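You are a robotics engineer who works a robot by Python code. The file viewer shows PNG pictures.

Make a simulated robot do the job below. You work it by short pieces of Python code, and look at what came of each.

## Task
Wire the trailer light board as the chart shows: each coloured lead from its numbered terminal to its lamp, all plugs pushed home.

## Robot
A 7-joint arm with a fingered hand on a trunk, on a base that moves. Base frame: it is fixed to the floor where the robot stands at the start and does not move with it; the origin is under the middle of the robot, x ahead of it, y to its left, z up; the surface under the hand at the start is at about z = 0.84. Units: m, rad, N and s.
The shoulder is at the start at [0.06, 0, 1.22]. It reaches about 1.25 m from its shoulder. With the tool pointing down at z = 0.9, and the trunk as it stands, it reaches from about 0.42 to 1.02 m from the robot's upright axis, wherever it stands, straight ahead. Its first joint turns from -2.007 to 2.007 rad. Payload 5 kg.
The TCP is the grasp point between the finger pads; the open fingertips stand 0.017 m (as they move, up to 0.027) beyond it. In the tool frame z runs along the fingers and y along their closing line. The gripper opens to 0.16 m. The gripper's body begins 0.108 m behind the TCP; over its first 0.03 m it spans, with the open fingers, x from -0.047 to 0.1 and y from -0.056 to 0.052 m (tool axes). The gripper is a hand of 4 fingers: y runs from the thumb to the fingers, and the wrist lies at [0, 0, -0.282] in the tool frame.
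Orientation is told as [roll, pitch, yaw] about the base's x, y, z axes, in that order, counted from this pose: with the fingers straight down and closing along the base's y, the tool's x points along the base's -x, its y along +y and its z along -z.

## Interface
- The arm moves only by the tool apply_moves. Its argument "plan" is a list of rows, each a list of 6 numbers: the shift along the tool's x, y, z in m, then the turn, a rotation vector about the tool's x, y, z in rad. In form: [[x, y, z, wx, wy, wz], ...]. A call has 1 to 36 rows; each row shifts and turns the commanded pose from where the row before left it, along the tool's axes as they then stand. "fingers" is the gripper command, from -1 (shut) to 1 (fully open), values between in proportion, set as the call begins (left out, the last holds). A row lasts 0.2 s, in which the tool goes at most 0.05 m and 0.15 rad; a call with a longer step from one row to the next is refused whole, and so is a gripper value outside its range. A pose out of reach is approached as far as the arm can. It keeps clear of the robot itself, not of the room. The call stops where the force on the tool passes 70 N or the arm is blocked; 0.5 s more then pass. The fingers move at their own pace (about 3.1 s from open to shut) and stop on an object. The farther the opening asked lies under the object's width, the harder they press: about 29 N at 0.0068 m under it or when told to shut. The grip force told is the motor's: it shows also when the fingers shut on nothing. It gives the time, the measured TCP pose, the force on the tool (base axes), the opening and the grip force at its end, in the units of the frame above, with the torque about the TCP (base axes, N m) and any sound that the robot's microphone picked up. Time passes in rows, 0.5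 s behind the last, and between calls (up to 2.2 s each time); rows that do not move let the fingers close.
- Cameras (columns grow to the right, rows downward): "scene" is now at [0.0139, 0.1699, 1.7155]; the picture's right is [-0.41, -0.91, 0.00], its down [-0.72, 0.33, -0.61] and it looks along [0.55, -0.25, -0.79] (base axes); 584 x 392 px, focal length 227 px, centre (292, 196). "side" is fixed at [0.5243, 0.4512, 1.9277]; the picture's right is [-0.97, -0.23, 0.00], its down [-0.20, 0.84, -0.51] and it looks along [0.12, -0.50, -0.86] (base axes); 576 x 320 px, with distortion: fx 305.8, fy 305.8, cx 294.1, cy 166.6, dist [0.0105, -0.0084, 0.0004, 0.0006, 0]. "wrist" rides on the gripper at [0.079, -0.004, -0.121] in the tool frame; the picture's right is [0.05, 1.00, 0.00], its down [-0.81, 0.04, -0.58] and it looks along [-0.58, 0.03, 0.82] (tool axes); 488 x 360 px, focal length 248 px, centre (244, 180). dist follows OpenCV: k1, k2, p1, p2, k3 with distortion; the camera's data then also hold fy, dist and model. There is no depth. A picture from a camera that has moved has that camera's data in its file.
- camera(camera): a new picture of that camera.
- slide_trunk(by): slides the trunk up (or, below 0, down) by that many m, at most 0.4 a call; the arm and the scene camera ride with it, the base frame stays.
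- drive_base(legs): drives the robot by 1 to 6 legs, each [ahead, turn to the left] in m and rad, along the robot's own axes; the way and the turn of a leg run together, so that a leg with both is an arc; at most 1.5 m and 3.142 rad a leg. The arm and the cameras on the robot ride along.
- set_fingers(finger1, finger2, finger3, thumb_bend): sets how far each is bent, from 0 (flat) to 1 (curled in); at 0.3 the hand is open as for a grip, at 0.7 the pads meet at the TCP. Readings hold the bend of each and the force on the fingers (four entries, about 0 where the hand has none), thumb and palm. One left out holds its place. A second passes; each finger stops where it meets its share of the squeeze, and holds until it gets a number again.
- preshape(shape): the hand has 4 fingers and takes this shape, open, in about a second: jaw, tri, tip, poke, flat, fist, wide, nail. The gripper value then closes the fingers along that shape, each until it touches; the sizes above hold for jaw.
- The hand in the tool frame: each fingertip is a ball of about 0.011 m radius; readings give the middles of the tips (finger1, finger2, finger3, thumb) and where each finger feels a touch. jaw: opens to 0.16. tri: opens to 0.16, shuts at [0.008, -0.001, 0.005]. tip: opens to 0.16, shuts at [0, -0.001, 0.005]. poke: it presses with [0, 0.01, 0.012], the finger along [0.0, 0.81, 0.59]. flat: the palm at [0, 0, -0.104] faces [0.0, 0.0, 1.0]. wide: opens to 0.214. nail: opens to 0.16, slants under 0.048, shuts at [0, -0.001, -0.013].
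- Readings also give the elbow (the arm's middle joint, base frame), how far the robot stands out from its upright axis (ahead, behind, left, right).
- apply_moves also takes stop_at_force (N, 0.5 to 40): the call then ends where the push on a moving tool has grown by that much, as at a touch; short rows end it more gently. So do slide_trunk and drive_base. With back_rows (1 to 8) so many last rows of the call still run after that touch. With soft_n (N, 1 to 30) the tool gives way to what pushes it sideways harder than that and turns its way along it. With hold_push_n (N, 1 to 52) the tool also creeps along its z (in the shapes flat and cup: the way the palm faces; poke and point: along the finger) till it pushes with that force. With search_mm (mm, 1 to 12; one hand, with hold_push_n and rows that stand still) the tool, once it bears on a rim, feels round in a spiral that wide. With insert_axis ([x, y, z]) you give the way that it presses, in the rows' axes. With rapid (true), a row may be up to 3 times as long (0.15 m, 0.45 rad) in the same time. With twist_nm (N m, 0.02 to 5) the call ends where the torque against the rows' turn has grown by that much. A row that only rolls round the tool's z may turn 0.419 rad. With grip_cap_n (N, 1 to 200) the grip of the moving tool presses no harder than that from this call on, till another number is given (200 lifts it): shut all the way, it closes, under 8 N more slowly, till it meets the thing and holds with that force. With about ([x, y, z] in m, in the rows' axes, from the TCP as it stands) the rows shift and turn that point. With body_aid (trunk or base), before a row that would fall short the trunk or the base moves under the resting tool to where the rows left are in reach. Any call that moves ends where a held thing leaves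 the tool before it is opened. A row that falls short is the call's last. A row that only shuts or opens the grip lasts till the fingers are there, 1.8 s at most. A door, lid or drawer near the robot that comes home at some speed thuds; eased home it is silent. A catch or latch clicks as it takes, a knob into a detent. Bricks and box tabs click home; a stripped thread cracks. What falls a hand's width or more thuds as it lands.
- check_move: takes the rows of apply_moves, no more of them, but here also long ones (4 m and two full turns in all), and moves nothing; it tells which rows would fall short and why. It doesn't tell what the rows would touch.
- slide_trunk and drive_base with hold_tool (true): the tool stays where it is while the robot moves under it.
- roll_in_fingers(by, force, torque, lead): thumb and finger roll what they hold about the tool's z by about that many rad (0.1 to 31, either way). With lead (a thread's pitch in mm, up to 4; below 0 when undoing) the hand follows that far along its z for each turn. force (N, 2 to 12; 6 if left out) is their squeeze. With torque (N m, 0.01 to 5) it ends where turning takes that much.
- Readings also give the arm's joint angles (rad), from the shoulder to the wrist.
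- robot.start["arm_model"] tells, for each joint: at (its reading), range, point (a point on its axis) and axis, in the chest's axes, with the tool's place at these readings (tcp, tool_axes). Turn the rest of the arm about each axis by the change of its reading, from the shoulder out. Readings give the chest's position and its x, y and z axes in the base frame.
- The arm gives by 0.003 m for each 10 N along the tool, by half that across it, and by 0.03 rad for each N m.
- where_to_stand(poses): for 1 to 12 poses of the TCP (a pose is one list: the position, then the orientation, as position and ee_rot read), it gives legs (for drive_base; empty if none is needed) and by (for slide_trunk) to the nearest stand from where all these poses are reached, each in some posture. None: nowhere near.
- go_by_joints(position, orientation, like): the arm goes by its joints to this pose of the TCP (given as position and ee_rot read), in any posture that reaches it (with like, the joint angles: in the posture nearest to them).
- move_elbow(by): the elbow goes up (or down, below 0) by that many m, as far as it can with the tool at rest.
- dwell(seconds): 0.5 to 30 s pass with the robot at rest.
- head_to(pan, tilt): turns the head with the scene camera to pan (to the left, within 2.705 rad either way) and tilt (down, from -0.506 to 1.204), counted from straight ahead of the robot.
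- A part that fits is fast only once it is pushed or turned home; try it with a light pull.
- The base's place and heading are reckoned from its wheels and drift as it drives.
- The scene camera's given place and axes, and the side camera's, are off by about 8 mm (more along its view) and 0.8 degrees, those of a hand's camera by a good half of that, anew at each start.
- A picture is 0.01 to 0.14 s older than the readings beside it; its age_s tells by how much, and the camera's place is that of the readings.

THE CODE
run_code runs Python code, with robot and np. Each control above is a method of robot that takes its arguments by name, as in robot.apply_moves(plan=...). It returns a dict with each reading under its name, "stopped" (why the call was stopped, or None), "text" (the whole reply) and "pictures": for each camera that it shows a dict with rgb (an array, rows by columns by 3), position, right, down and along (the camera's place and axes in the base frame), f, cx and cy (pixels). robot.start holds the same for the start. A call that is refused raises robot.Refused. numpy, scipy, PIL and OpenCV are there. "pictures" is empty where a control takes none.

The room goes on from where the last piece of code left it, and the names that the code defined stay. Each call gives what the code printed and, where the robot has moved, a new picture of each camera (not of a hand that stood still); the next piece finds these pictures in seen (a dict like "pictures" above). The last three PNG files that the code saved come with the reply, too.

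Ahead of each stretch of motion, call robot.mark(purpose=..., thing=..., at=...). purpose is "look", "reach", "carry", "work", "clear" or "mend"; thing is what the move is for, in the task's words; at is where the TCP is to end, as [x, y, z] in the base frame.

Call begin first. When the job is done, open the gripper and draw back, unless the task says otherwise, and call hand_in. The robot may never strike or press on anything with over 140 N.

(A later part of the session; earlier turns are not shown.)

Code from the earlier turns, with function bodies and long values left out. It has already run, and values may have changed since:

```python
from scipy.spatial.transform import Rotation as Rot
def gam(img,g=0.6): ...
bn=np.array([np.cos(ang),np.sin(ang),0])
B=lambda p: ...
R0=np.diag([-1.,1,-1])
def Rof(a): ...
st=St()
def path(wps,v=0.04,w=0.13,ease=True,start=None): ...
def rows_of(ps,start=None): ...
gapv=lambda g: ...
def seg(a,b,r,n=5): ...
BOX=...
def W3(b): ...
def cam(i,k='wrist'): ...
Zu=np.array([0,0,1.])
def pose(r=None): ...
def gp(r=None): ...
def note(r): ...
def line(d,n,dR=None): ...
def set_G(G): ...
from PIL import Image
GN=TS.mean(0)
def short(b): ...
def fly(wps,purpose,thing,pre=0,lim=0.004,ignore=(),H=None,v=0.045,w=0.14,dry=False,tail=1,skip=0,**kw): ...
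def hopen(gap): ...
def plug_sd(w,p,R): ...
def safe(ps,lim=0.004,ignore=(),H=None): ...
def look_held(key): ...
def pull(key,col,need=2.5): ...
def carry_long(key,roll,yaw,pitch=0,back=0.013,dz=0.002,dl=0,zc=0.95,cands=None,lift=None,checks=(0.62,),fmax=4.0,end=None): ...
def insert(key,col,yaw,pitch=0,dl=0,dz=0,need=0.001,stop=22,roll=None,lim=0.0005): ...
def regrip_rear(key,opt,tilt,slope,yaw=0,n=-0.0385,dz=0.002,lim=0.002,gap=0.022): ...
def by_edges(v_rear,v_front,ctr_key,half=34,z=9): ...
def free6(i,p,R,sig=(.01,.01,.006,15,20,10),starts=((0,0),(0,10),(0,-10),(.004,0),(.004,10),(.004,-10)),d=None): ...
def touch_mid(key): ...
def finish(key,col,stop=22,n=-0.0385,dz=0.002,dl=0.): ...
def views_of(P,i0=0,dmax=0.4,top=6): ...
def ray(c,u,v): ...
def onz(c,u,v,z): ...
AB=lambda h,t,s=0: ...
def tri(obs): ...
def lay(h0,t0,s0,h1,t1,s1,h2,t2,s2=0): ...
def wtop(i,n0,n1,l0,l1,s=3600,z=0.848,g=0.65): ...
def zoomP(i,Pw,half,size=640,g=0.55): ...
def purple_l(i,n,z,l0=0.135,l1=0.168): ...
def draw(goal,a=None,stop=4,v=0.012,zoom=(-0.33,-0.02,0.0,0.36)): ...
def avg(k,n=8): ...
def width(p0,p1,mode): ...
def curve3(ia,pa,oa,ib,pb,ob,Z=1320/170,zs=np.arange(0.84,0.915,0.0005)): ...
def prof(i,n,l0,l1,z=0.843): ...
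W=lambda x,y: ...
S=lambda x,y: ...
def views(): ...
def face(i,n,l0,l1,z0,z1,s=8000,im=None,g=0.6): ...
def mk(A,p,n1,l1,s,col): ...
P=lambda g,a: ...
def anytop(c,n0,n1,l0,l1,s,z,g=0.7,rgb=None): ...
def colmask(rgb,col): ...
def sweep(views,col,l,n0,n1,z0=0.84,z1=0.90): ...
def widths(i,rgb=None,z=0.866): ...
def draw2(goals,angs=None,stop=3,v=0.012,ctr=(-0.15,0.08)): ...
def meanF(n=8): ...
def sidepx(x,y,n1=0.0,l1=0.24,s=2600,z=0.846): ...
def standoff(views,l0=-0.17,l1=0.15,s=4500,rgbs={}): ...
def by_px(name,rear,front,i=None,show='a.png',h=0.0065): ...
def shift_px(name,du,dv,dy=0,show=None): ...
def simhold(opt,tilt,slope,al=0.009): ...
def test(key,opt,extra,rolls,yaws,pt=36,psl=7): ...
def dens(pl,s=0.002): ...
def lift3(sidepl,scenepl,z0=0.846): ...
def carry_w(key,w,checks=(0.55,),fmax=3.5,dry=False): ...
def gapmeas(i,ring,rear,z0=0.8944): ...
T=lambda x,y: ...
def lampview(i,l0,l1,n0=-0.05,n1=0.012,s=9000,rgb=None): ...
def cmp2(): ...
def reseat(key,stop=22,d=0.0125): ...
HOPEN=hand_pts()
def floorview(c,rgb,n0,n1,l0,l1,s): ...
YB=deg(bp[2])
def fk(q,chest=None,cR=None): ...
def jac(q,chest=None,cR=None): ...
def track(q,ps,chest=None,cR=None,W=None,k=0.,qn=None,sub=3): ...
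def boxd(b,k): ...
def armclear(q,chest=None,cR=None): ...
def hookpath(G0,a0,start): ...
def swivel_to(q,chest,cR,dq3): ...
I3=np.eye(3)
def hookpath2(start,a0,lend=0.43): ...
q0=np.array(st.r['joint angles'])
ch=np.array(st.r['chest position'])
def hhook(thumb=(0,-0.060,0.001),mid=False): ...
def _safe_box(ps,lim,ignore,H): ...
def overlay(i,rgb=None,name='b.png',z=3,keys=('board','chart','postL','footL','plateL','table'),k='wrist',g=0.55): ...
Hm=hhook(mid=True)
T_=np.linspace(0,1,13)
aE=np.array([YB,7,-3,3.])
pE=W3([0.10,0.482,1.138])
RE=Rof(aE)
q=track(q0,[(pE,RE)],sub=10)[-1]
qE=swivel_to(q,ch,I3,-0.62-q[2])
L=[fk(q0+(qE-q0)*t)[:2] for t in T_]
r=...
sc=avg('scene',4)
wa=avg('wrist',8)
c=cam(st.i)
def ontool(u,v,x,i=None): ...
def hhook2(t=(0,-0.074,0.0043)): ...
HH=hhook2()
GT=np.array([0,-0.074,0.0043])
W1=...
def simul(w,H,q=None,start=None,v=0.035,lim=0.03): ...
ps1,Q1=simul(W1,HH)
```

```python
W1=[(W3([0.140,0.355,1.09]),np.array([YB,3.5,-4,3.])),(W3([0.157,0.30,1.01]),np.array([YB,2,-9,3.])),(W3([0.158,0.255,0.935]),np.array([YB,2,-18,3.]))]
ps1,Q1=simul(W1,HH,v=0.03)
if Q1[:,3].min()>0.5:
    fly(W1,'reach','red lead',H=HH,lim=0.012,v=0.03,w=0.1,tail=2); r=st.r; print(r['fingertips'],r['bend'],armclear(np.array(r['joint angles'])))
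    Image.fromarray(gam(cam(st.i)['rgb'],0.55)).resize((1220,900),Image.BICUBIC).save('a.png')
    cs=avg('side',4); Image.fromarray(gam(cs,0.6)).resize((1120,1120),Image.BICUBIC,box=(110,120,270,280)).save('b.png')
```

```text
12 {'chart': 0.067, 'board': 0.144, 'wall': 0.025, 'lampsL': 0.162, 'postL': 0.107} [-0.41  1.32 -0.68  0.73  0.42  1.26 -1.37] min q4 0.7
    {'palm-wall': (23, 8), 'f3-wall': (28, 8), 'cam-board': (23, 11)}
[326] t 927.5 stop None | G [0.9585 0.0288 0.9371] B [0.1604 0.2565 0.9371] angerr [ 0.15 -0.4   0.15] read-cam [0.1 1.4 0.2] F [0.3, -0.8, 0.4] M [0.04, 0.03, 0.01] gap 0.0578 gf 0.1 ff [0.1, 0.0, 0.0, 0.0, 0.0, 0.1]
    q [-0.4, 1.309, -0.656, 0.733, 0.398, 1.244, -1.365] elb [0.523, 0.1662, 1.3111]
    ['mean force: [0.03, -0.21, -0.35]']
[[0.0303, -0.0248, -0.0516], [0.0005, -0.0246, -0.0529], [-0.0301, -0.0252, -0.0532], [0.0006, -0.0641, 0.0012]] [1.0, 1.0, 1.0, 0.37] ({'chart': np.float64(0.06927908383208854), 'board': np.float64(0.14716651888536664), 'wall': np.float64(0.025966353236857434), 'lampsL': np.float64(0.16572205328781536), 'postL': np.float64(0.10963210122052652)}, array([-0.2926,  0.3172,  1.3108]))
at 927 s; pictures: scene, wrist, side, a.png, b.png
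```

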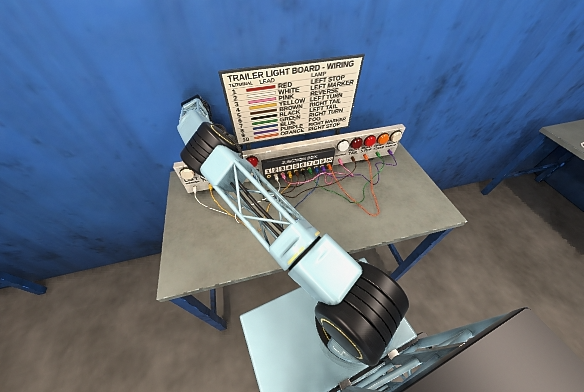

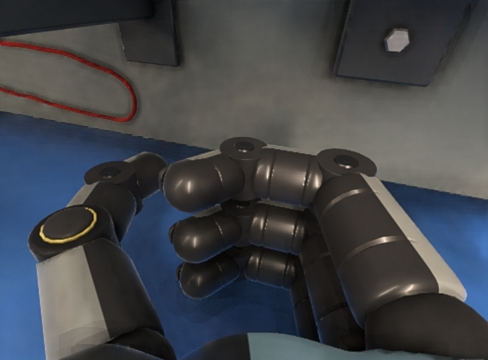

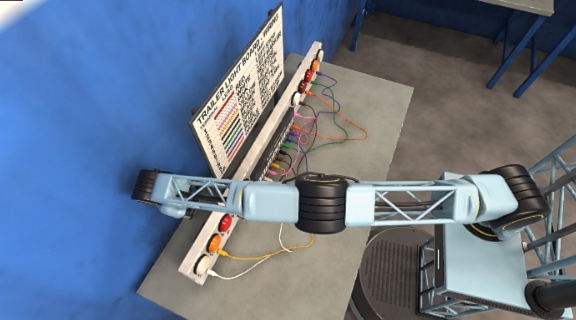

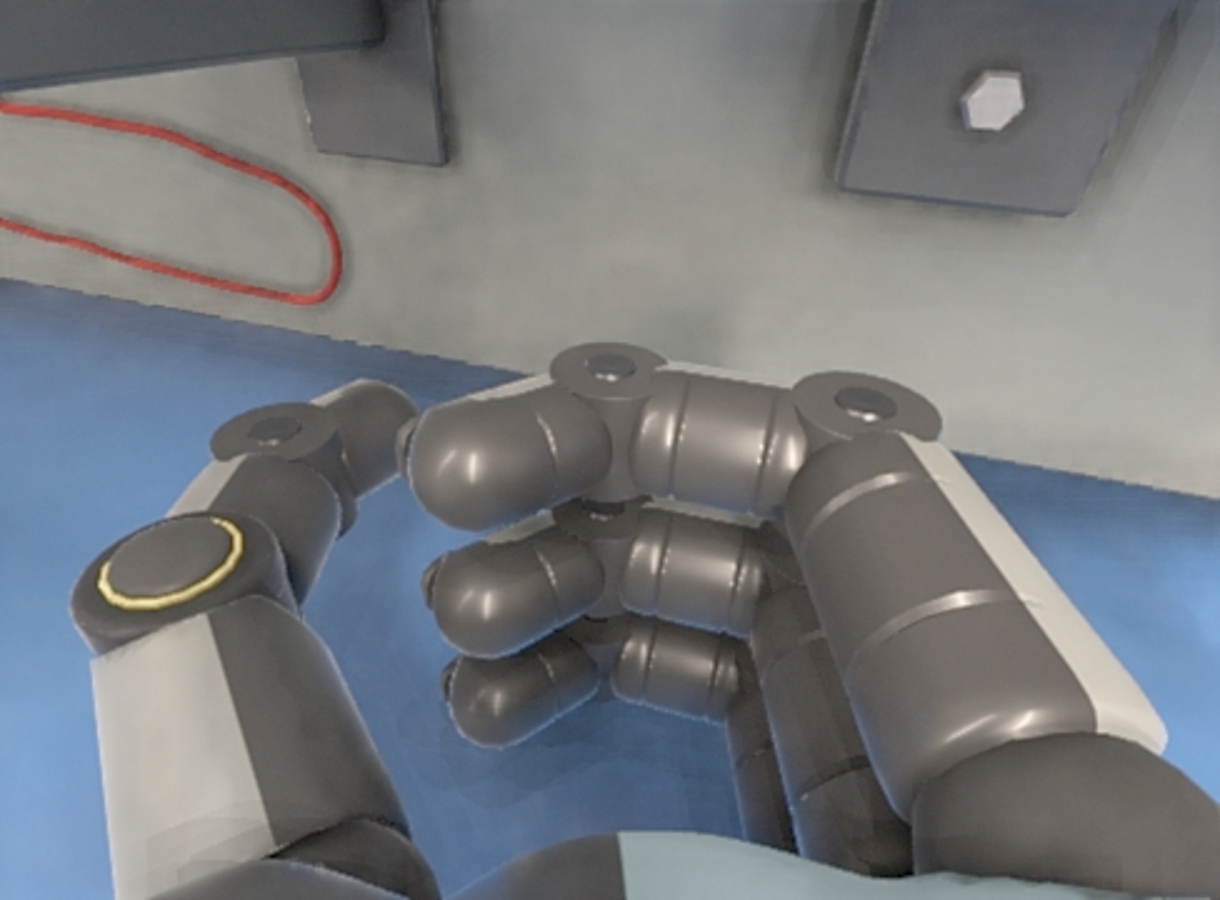

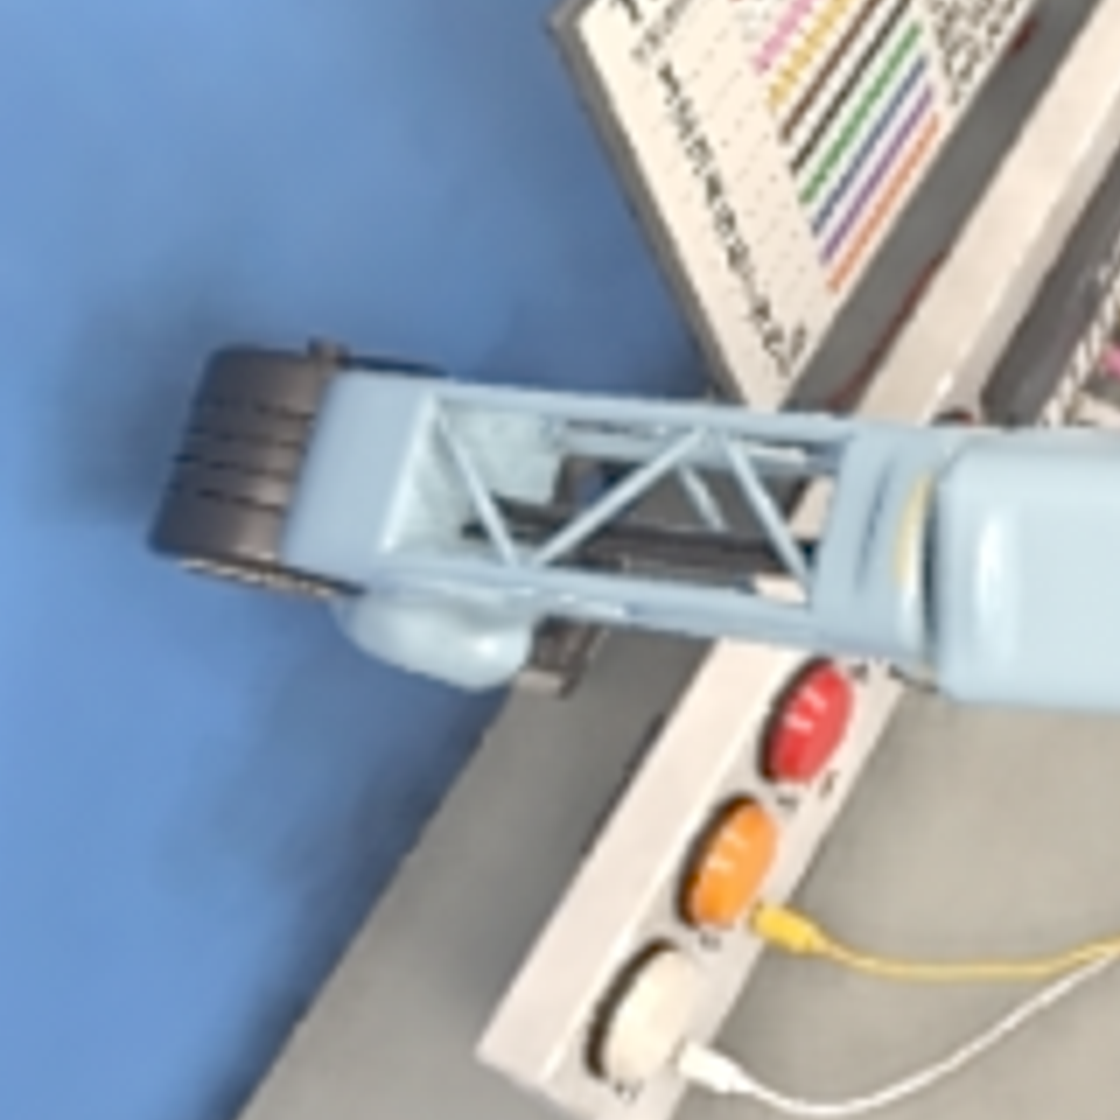

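```python
c=cam(st.i); Image.fromarray(anytop(c,0.08,0.21,0.04,0.30,5500,0.844,g=0.5)).save('a.png')
GT=np.array([0,-0.0641,0.0012]); set_G(GT); HH=hhook2(GT); print(B(gp()))
W2=[(W3([0.156,0.20,0.885]),np.array([YB,2,-23.5,3.])),(W3([0.154,0.171,0.868]),np.array([YB,2,-25,3.]))]
ps2,Q2=simul(W2,HH,v=0.025)
print(short(safe([(ps2[-1][0]-Zu*0.015,ps2[-1][1])],0.03,(),HH)),armclear(track(Q2[-1],[(ps2[-1][0]-Zu*0.015,ps2[-1][1])])[-1]))
```

```text
[0.1602 0.2669 0.9375]
7 {'chart': 0.021, 'board': 0.076, 'wall': 0.026, 'lampsL': 0.092, 'postL': 0.057} [-0.39  1.37 -0.7   0.86  0.35  1.11 -1.4 ] min q4 0.74
    {'f3-wall': (28, 0), 'palm-wall': (24, 0), 'cam-board': (16, 6), 'th-table': (16, 6), 'palm-postL': (20, 6), 'cam-lampsL': (29, 6), 'f1-postL': (29, 6), 'f1-table': (23, 6), 'f1-plateL': (23, 6), 'f2-table': (24, 6), 'f3-table': (24, 6), 'cam-postL': (26, 6)}
{'f1-postL': 29.1, 'f1-table': 7.6, 'f1-plateL': 8.9, 'f2-table': 8.6, 'f2-plateL': 28.2, 'f3-table': 9.5, 'th-table': 1.0, 'th-plateL': 29.3, 'th2-table': 24.9, 'palm-postL': 20.0, 'palm-wall': 28.5, 'cam-board': 16.4, 'cam-postL': 25.8} ({'chart': np.float64(0.020608772846961228), 'board': np.float64(0.06311327600688563), 'wall': np.float64(0.03045400285347645), 'lampsL': np.float64(0.07966854503164733), 'postL': np.float64(0.05742881673796342)}, array([-0.2822,  0.3114,  1.2698]))
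at 927 s; pictures: a.png
```

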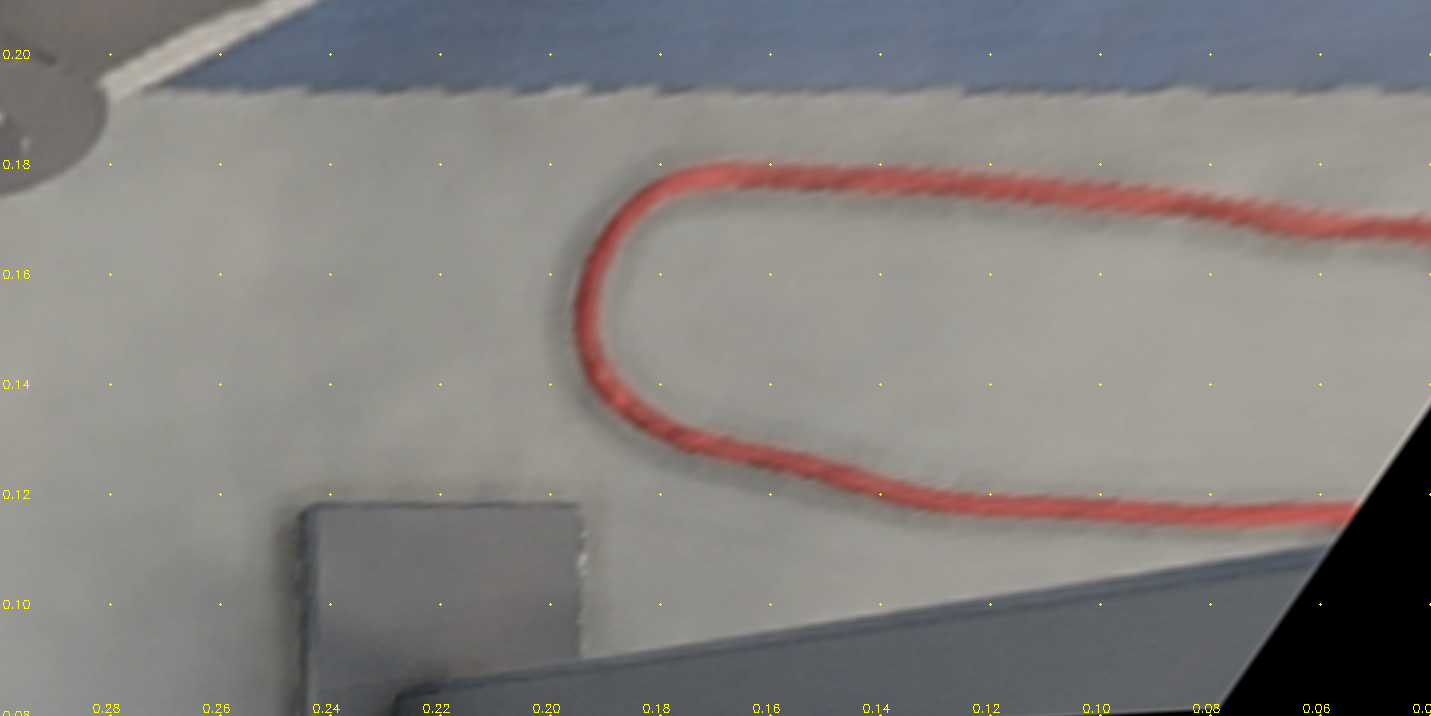

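```python
fly(W2,'reach','red lead: thumb into its loop',H=HH,lim=0.010,v=0.025,w=0.1,tail=1); print(st.r['fingertips'][3])
tp=pose()[0]+pose()[1]@np.array(st.r['fingertips'][3]); tb=B(tp); print('thumb',tb)
if abs(tb[0]-0.154)<0.008 and 0.15<tb[1]<0.178:
    r=robot.apply_moves(plan=line(-Zu*(tb[2]-0.848)+bn*(0.154-tb[0]),8),stop_at_force=2.5); note(r); print(r['fingertips'][3],B(pose()[0]+pose()[1]@np.array(r['fingertips'][3])))
Image.fromarray(gam(cam(st.i)['rgb'],0.55)).resize((1220,900),Image.BICUBIC).save('a.png')
```

```text
[327] t 929.1 stop None | G [ 0.9378 -0.0524  0.8684] B [0.1538 0.173  0.8684] angerr [ 0.02 -0.08 -0.11] read-cam [0.7 0.1 0.5] F [0.2, 0.1, -0.5] M [0.01, 0.0, 0.03] gap 0.0578 gf 0.0 ff [0.1, 0.0, 0.1, 0.1, 0.0, 0.0]
    q [-0.391, 1.375, -0.714, 0.857, 0.363, 1.115, -1.403] elb [0.5297, 0.1618, 1.2771]
[0.0006, -0.0641, 0.0012]
thumb [0.1532 0.1729 0.8684]
[328] t 931.1 stop stopped in row 7: the force on the tool changed by as much as was asked; the commanded pose now lies on the row's line, as far along as the tool got | G [ 0.9382 -0.0552  0.8531] B [0.1547 0.1703 0.8531] angerr [-0.18 -0.1  -0.18] read-cam [0.1 1.7 0.2] F [1.1, 0.1, -0.1] M [0.0, 0.0, 0.01] gap 0.0558 gf 0.1 ff [0.0, 0.1, 0.0, 0.1, 0.1, 0.0]
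    q [-0.384, 1.396, -0.707, 0.845, 0.358, 1.103, -1.396] elb [0.5319, 0.1604, 1.2707]
    ["stopped in row 7: the force on the tool changed by as much as was asked; the commanded pose now lies on the row's line, as far along as the tool got"]
[-0.0003, -0.0629, 0.0002] [0.155  0.1718 0.8535]
at 931 s; pictures: scene, wrist, side, a.png
```

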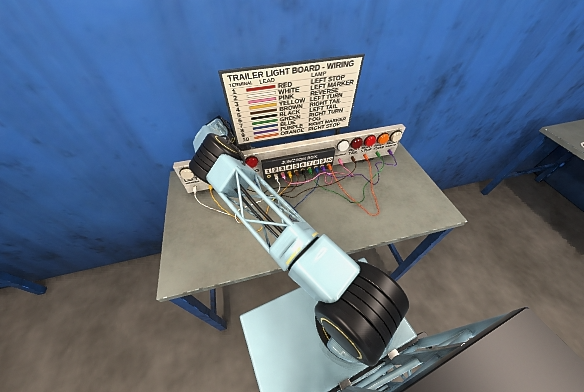

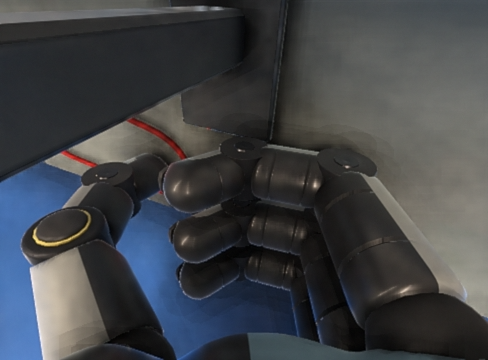

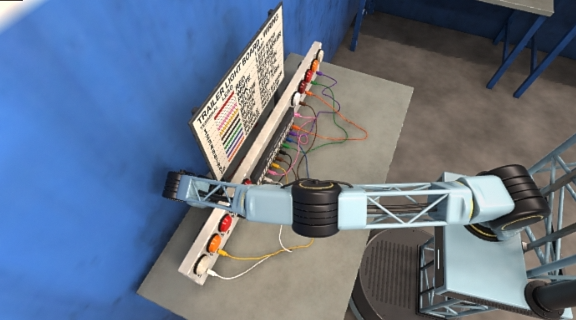

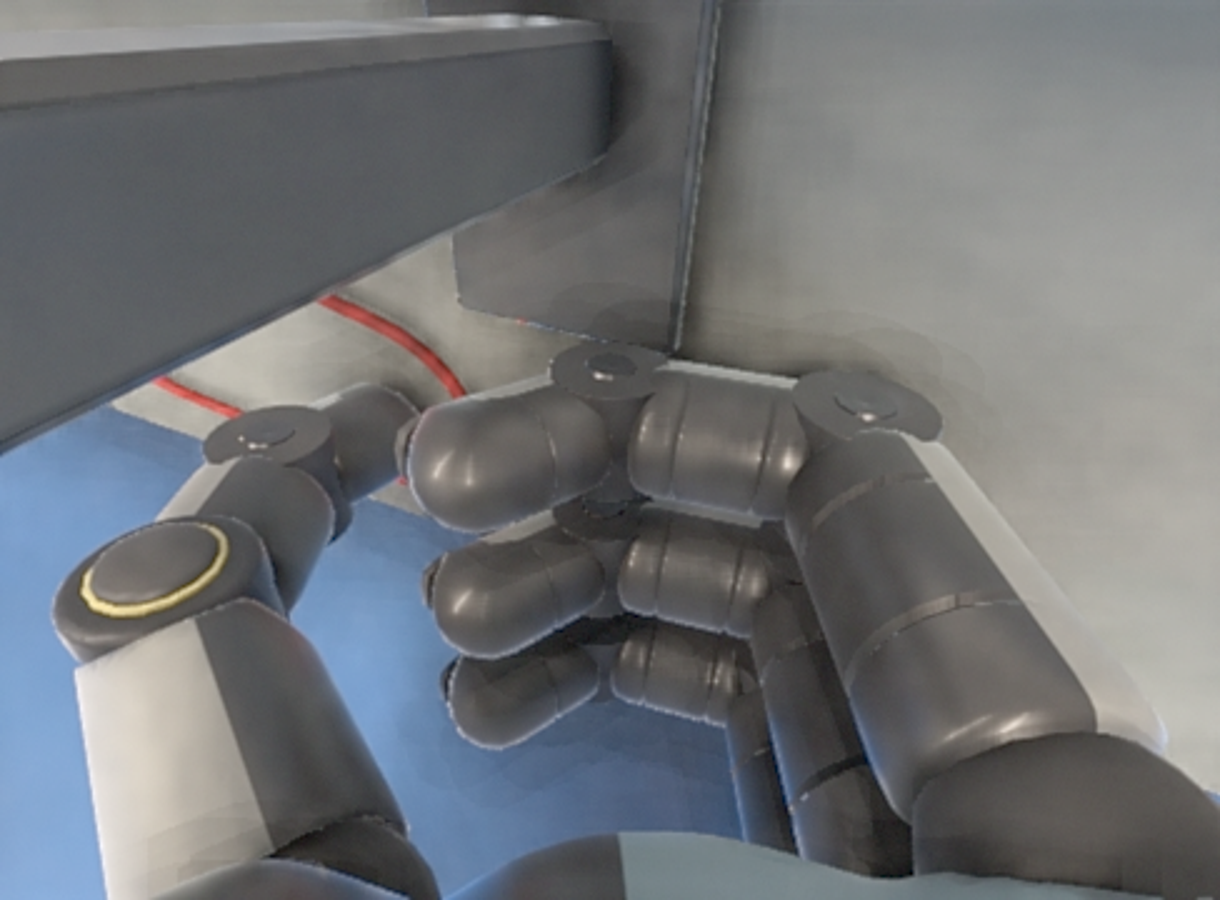

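```python
GT=np.array([0,-0.0635,0.0007]); set_G(GT); HH=hhook2(GT); print(B(gp()))
W3_=[(W3([0.159,0.268,0.8528]),np.array([YB,1.2,-14,3.]))]
ps3,Q3=simul(W3_,HH,v=0.016)
robot.mark(purpose='work',thing='red lead: draw its loop out from under the chart',at=[float(x) for x in ps3[-1][0]])
r=robot.apply_moves(plan=rows_of(ps3)); st.a=W3_[-1][1]; note(r); print(r['fingertips'][3],B(pose()[0]+pose()[1]@np.array(r['fingertips'][3])))
Image.fromarray(gam(cam(st.i)['rgb'],0.55)).resize((1220,900),Image.BICUBIC).save('a.png')
```

```text
[0.1547 0.171  0.8533]
9 {'chart': 0.023, 'board': 0.064, 'wall': 0.021, 'lampsL': 0.081, 'postL': 0.06} [-0.36  1.4  -0.61  0.71  0.45  1.18 -1.38] min q4 0.71
    {'f1-table': (9, 0), 'f1-plateL': (10, 0), 'f2-table': (10, 0), 'f2-plateL': (30, 0), 'f3-table': (11, 0), 'th-table': (1, 7), 'th-plateL': (25, 1), 'th2-table': (25, 8), 'palm-postL': (23, 0), 'palm-wall': (22, 8), 'cam-board': (18, 0), 'f1-footL': (21, 6), 'f3-wall': (28, 8), 'cam-upL': (22, 8)}
[329] t 933.4 stop None | G [0.9576 0.0379 0.8532] B [0.1579 0.2654 0.8532] angerr [-0.29  0.22  0.09] read-cam [-0.   1.4  1.2] F [-0.3, -0.3, -0.1] M [-0.05, -0.01, -0.03] gap 0.055 gf 0.2 ff [0.0, 0.0, 0.1, 0.0, 0.5, 0.1]
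    q [-0.358, 1.389, -0.59, 0.71, 0.422, 1.175, -1.367] elb [0.5339, 0.1517, 1.269]
    ['touch: [-, -, -, [0.0079, -0.0628, 0.0139]]']
[0.0001, -0.0613, -0.0011] [0.1578 0.2679 0.8546]
at 933 s; pictures: scene, wrist, side, a.png
```

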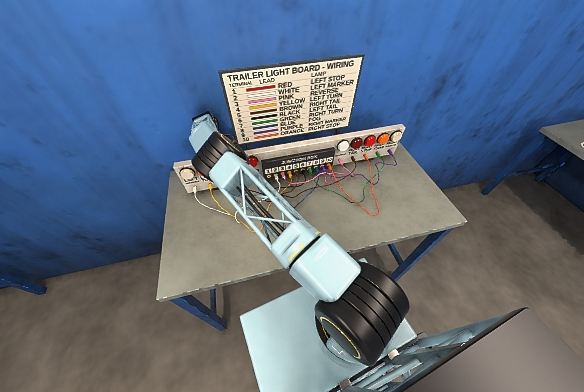

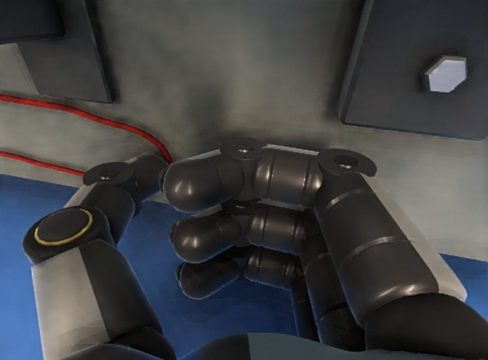

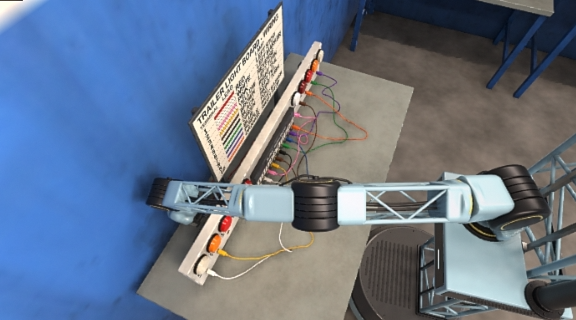

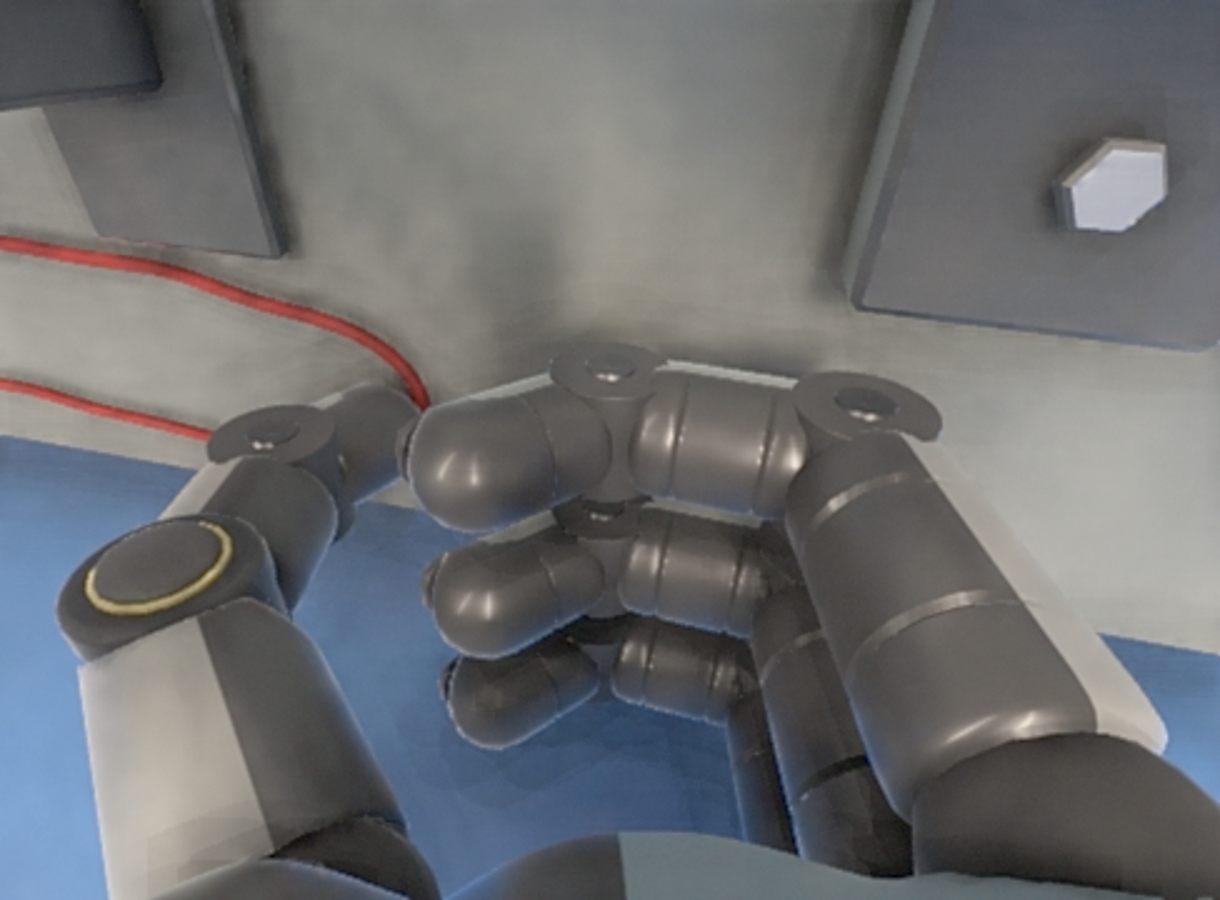

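```python
GT=np.array([0,-0.0615,-0.001]); set_G(GT); HH=hhook2(GT); print(B(gp()))
W4=[(W3([0.159,0.315,0.8545]),np.array([YB,1.0,-6,3.])),(W3([0.157,0.36,0.855]),np.array([YB,1.0,1,3.]))]
ps4,Q4=simul(W4,HH,v=0.018)
robot.mark(purpose='work',thing='red lead: draw its loop out from under the chart',at=[float(x) for x in ps4[-1][0]])
r=robot.apply_moves(plan=rows_of(ps4)); st.a=W4[-1][1]; note(r); print(r['fingertips'][3],B(pose()[0]+pose()[1]@np.array(r['fingertips'][3])))
Image.fromarray(gam(cam(st.i)['rgb'],0.55)).resize((1220,900),Image.BICUBIC).save('a.png')
Image.fromarray(anytop(cam(st.i),0.08,0.21,0.18,0.44,5500,0.844,g=0.5)).save('b.png')
```

```text
[0.1579 0.2677 0.8545]
8 {'chart': 0.053, 'board': 0.089, 'wall': 0.02, 'lampsL': 0.104, 'postL': 0.093} [-0.33  1.36 -0.45  0.68  0.56  1.14 -1.4 ] min q4 0.68
    {'f1-footL': (25, 0), 'f3-wall': (27, 2), 'th-table': (2, 0), 'th2-table': (26, 6), 'palm-wall': (21, 2), 'cam-board': (22, 7), 'cam-upL': (4, 7)}
[330] t 935.4 stop None | G [0.9729 0.1341 0.8578] B [0.1566 0.3627 0.8578] angerr [-0.36  0.04  0.07] read-cam [-1.   0.9  0.1] F [0.6, -2.0, 3.7] M [-0.25, 0.04, 0.02] gap 0.0582 gf 0.0 ff [0.1, 0.0, 0.0, 0.0, 0.0, 0.0]
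    q [-0.34, 1.358, -0.475, 0.677, 0.567, 1.15, -1.4] elb [0.534, 0.1468, 1.2825]
[-0.0002, -0.0659, 0.0006] [0.1568 0.3584 0.8559]
at 935 s; pictures: scene, wrist, side, a.png, b.png
```

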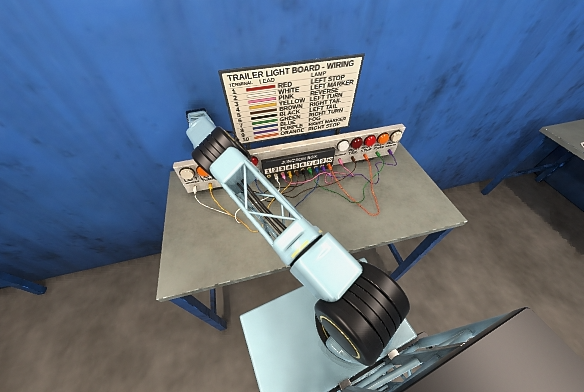

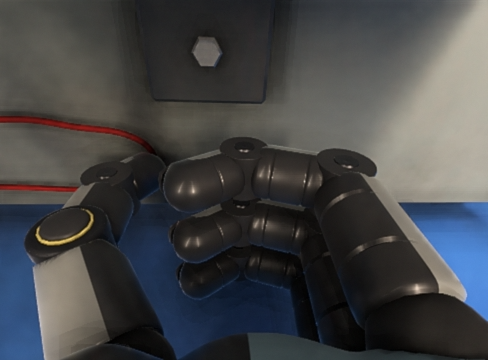

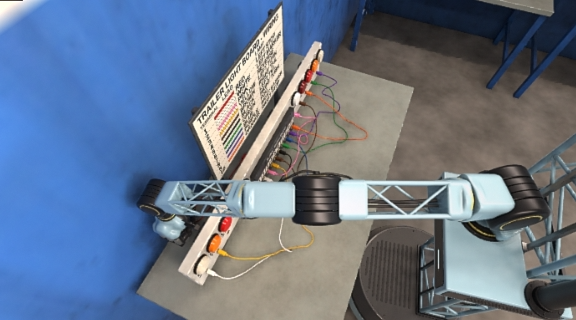

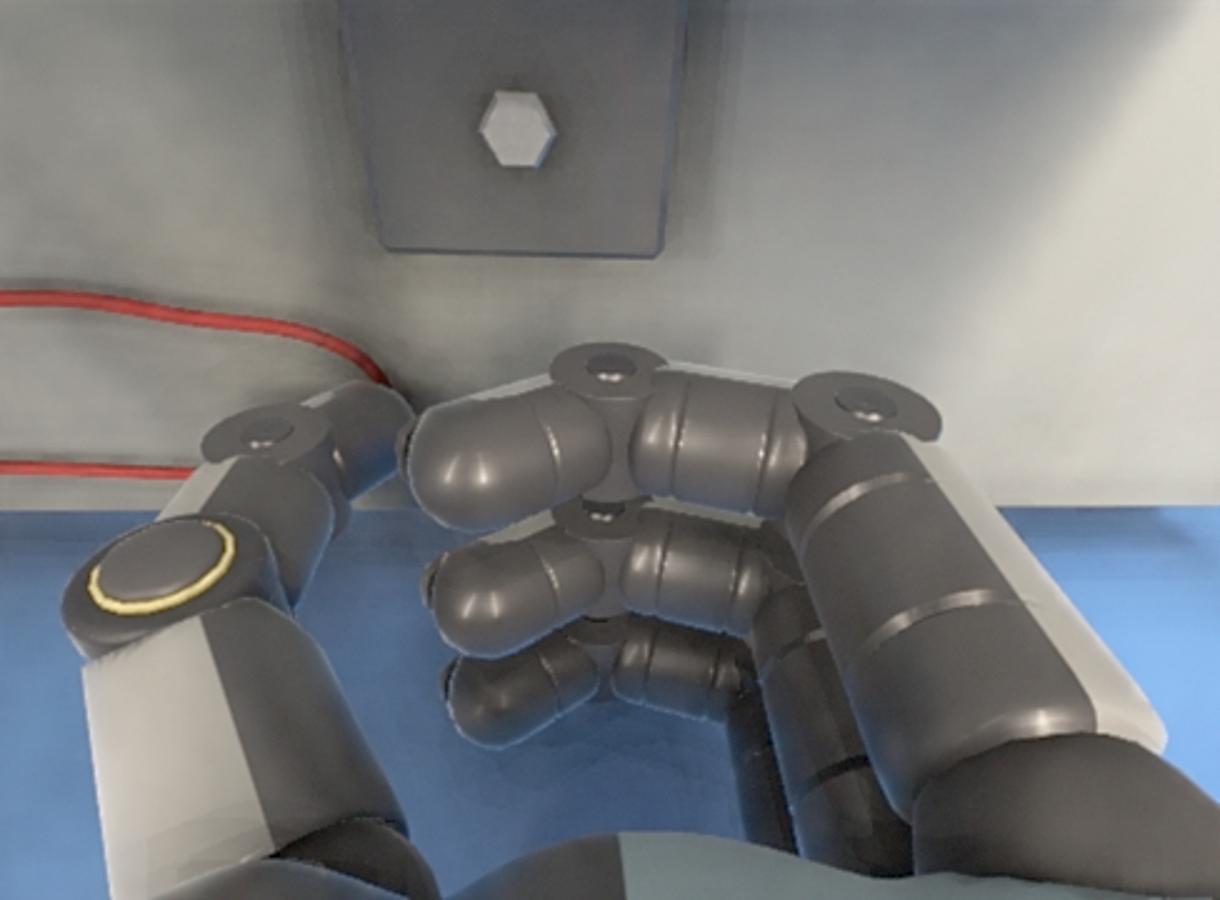

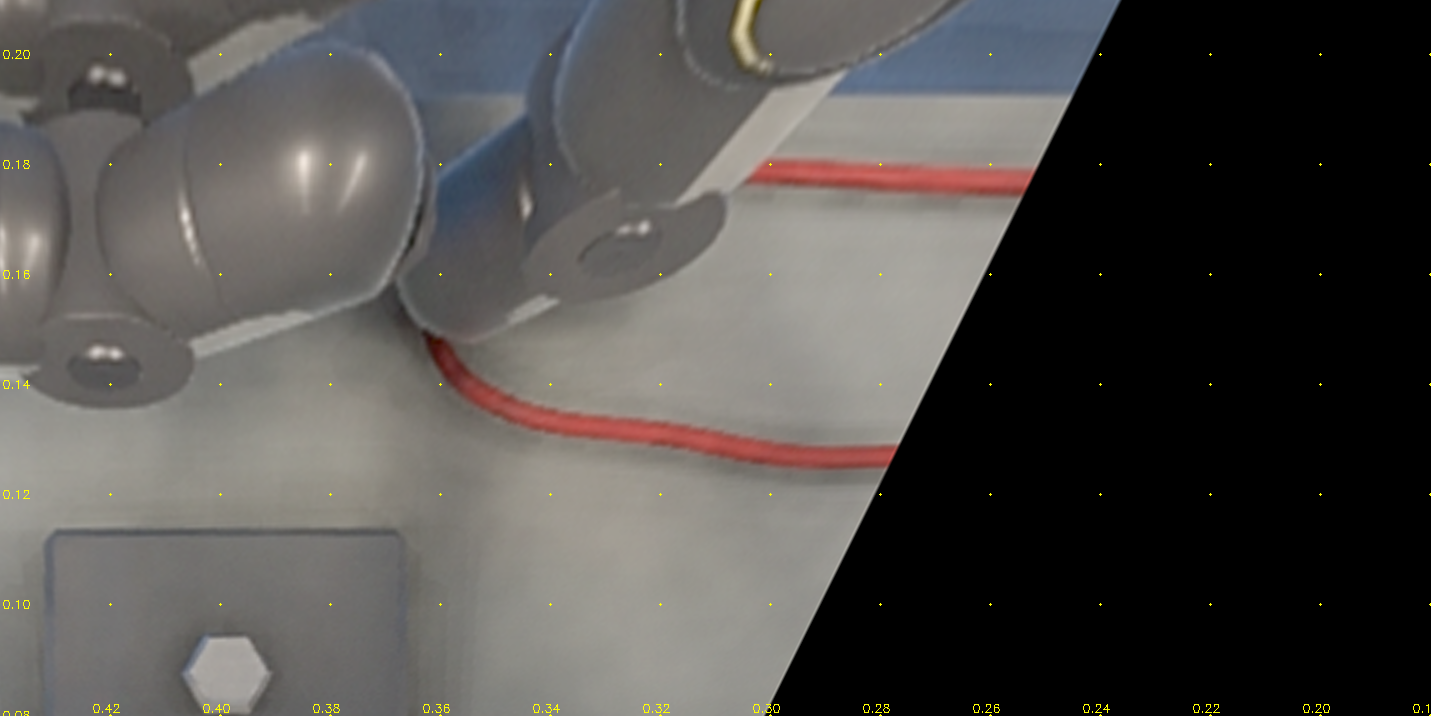

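```python
set_G(GN); cur=B(gp()); print(cur)
a5=np.array([YB,1.2,3.5,3.])
W5=[(W3([0.158,cur[1]-0.004,0.888]),st.a.copy()),(W3([0.158,0.3625,0.896]),a5)]
ps5,Q5=simul(W5,HH,v=0.018)
robot.mark(purpose='reach',thing='red lead: pinch its loop',at=[float(x) for x in ps5[-1][0]])
rows=rows_of(ps5)
r=robot.apply_moves(plan=rows+[[0.]*6]*9,fingers=gapv(0.008)); st.a=a5; note(r); print(r['fingertips'],r['bend'],r['shape'])
Image.fromarray(gam(cam(st.i)['rgb'],0.55)).resize((1220,900),Image.BICUBIC).save('a.png')
Image.fromarray(anytop(cam(st.i),0.08,0.21,0.18,0.44,5500,0.844,g=0.5)).save('b.png')
```

```text
[0.1562 0.4216 0.8734]
6 {'chart': 0.006, 'board': 0.114, 'wall': 0.021, 'lampsL': 0.128, 'postL': 0.047} [-0.28  1.26 -0.44  0.84  0.6   1.09 -1.53] min q4 0.66
    {'f3-wall': (27, 2), 'th-table': (13, 0), 'palm-wall': (21, 2), 'cam-board': (22, 0), 'cam-upL': (4, 0)}
[331] t 938.9 stop None | G [0.9742 0.133  0.8944] B [0.158  0.3619 0.8944] angerr [ 0.62 -0.15 -0.22] read-cam [-0.2  1.2 -0.5] F [0.7, 0.4, 0.0] M [0.0, -0.02, -0.02] gap 0.0667 gf 4.0 ff [0.0, 0.1, 0.0, 0.1, 0.0, 0.0]
    q [-0.279, 1.251, -0.422, 0.852, 0.588, 1.075, -1.532] elb [0.5342, 0.1168, 1.3331]
    ['mean force: [-0.12, 0.09, -0.05]']
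[[0.0294, 0.1254, -0.0142], [0.0002, 0.0136, -0.0122], [-0.0298, 0.1249, -0.015], [0.0004, -0.061, 0.0046]] [0.01, 0.73, 0.01, 0.41] nail
at 941 s; pictures: scene, wrist, side, a.png, b.png
```

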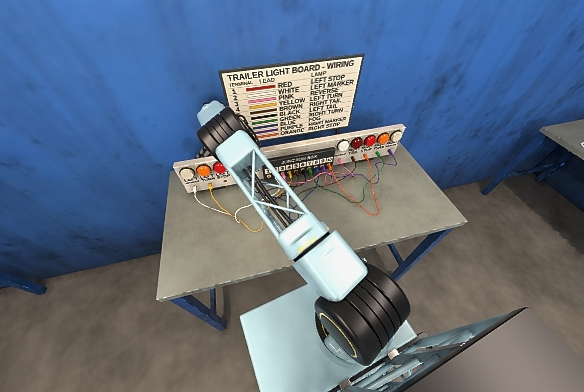

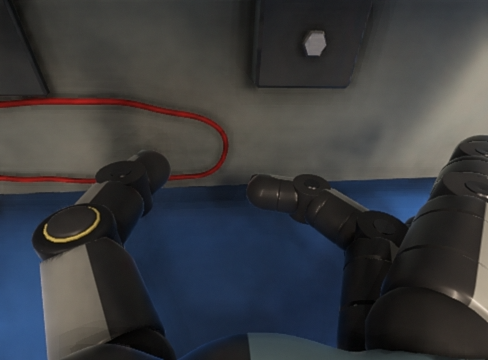

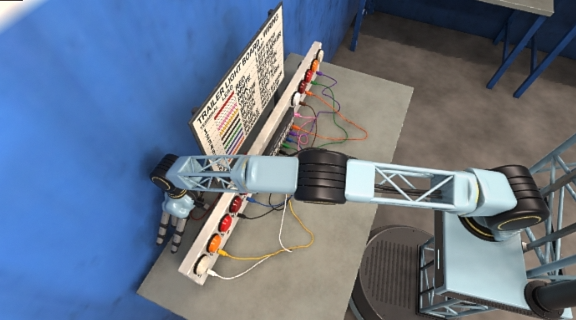

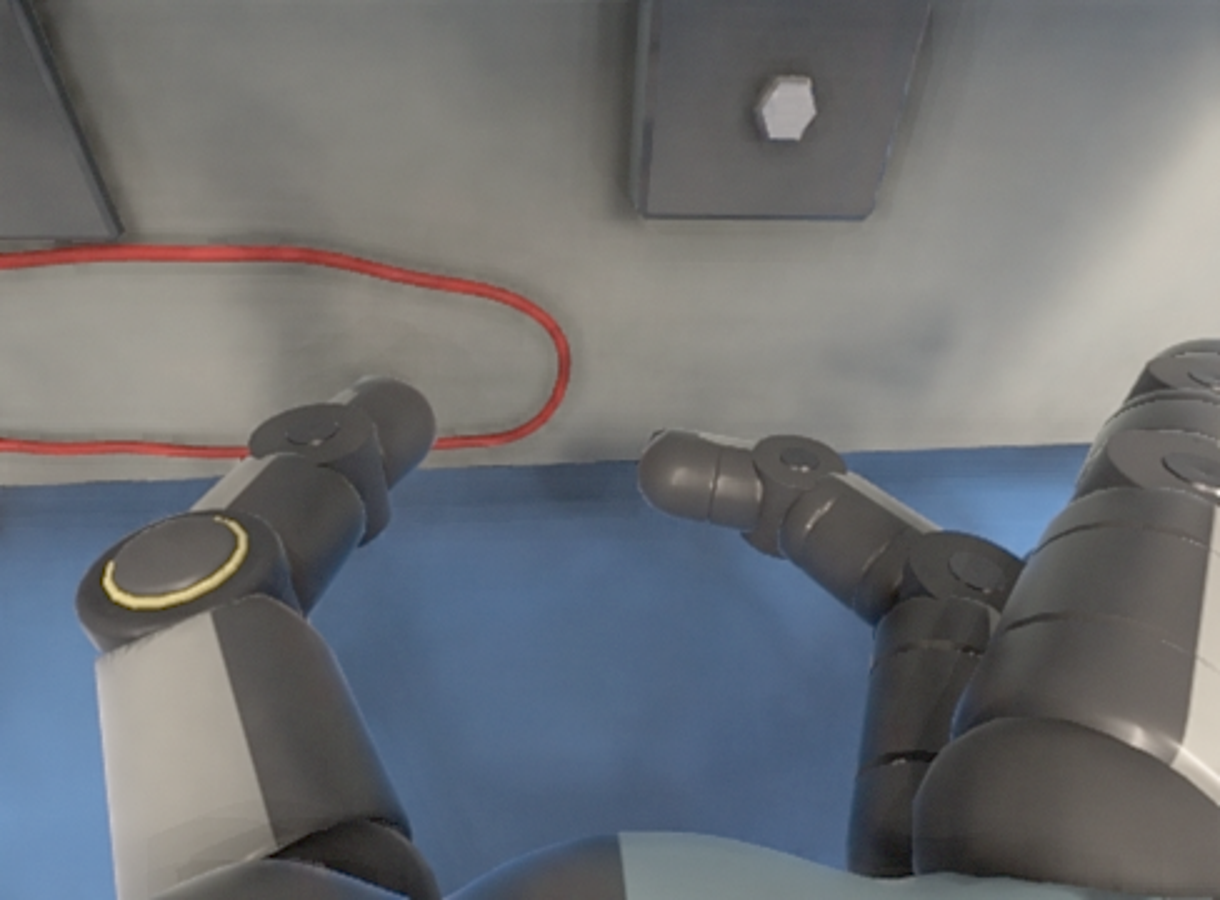

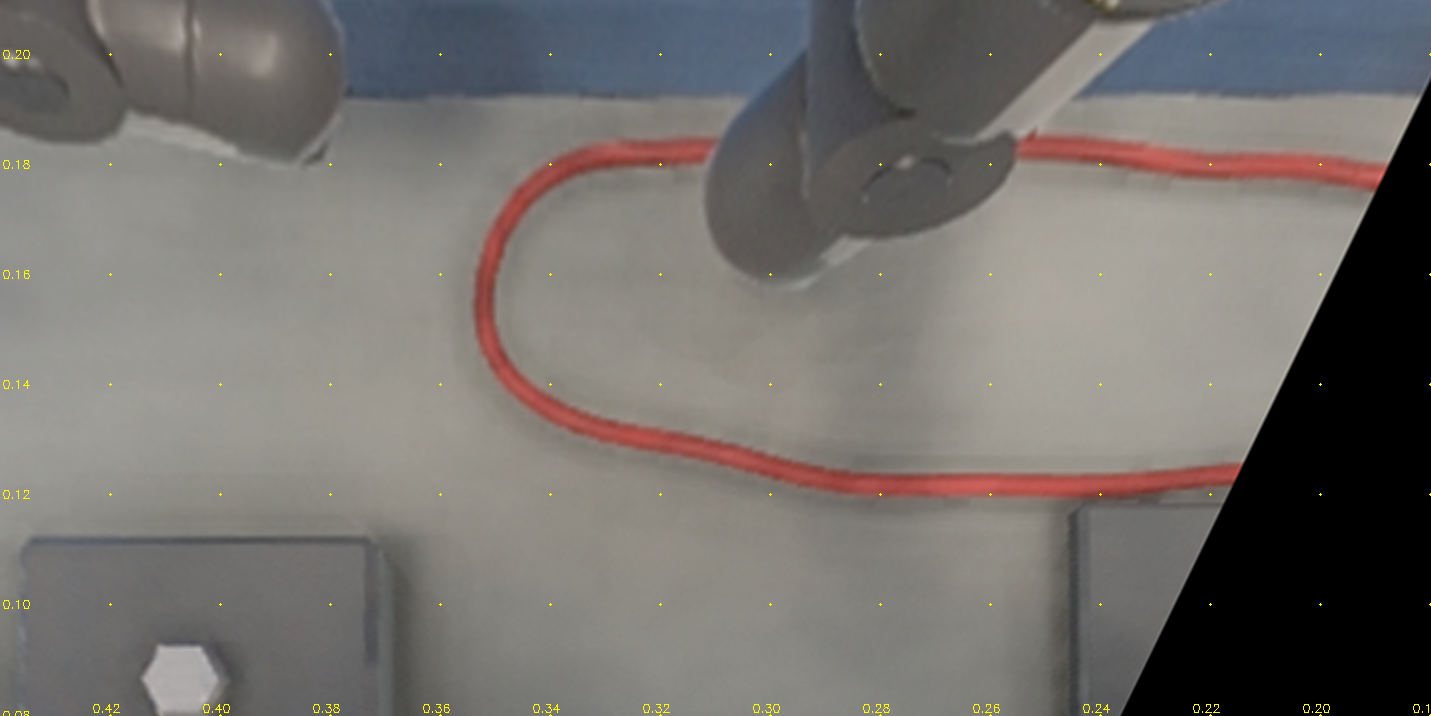

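```python
q=np.array(st.r['joint angles']); ch=np.array(st.r['chest position']); HN=hopen(0.008); HN['cam']=HH['cam']; HN['wrist']=HH['wrist']
for dq in (0,-0.4,-0.6,-0.8):
    q1=swivel_to(q,ch,I3,dq) if dq else q; print(dq,q1.round(2),armclear(q1)[1].round(3),round(float(armclear(q1)[0]['chart']),3))
    for ro in (3.5,1):
        a=np.array([YB,1.2,ro,3.]); ps,Q=simul([(W3([0.156,0.352,0.856]),a)],HN,q=q1,v=0.02,lim=0.012)
cs=avg('side',6); Image.fromarray(gam(cs,0.6)).resize((1120,1120),Image.BICUBIC,box=(130,110,270,250)).save('b.png')
```

```text
0 [-0.28  1.25 -0.42  0.85  0.59  1.08 -1.53] [-0.275  0.272  1.334] 0.005
2 {'chart': -0.003, 'board': 0.098, 'wall': 0.026, 'lampsL': 0.116, 'postL': 0.037} [-0.27  1.3  -0.42  0.85  0.59  1.04 -1.55] min q4 0.85
    {'f2-table': (7, 1), 'th-table': (4, 1), 'th2-table': (5, 1)}
4 {'chart': 0.004, 'board': 0.098, 'wall': 0.025, 'lampsL': 0.115, 'postL': 0.044} [-0.29  1.31 -0.44  0.83  0.57  1.06 -1.52] min q4 0.83
    {'f2-table': (6, 3), 'th-table': (4, 3), 'th2-table': (7, 3)}
-0.4 [-0.41  1.34 -0.82  0.85  1.    1.2  -1.66] [-0.292  0.321  1.299] 0.02
2 {'chart': 0.012, 'board': 0.09, 'wall': 0.025, 'lampsL': 0.105, 'postL': 0.047} [-0.4   1.39 -0.81  0.85  1.01  1.16 -1.68] min q4 0.85
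    {'f2-table': (7, 1), 'th-table': (4, 1), 'th2-table': (5, 1)}
4 {'chart': 0.019, 'board': 0.09, 'wall': 0.024, 'lampsL': 0.104, 'postL': 0.054} [-0.41  1.4  -0.84  0.83  0.98  1.17 -1.65] min q4 0.83
    {'f2-table': (6, 3), 'th-table': (4, 3), 'th2-table': (7, 3)}
-0.6 [-0.46  1.41 -1.02  0.85  1.2   1.28 -1.7 ] [-0.299  0.34   1.273] 0.025
2 {'chart': 0.016, 'board': 0.084, 'wall': 0.024, 'lampsL': 0.097, 'postL': 0.046} [-0.45  1.45 -1.01  0.85  1.21  1.24 -1.72] min q4 0.85
    {'f2-table': (7, 1), 'th-table': (4, 1), 'th2-table': (5, 1)}
4 {'chart': 0.023, 'board': 0.084, 'wall': 0.024, 'lampsL': 0.096, 'postL': 0.053} [-0.46  1.46 -1.03  0.83  1.19  1.25 -1.69] min q4 0.83
    {'f2-table': (6, 3), 'th-table': (4, 3), 'th2-table': (7, 3)}
-0.8 [-0.5   1.48 -1.22  0.85  1.4   1.36 -1.73] [-0.305  0.354  1.243] 0.028
2 {'chart': 0.019, 'board': 0.076, 'wall': 0.023, 'lampsL': 0.086, 'postL': 0.046} [-0.49  1.53 -1.21  0.85  1.41  1.33 -1.75] min q4 0.85
    {'f2-table': (7, 1), 'th-table': (4, 1), 'th2-table': (5, 1)}
4 {'chart': 0.026, 'board': 0.076, 'wall': 0.023, 'lampsL': 0.086, 'postL': 0.053} [-0.49  1.54 -1.23  0.83  1.39  1.33 -1.72] min q4 0.83
    {'f2-table': (6, 3), 'th-table': (4, 3), 'th2-table': (7, 3)}
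at 946 s; pictures: b.png
```

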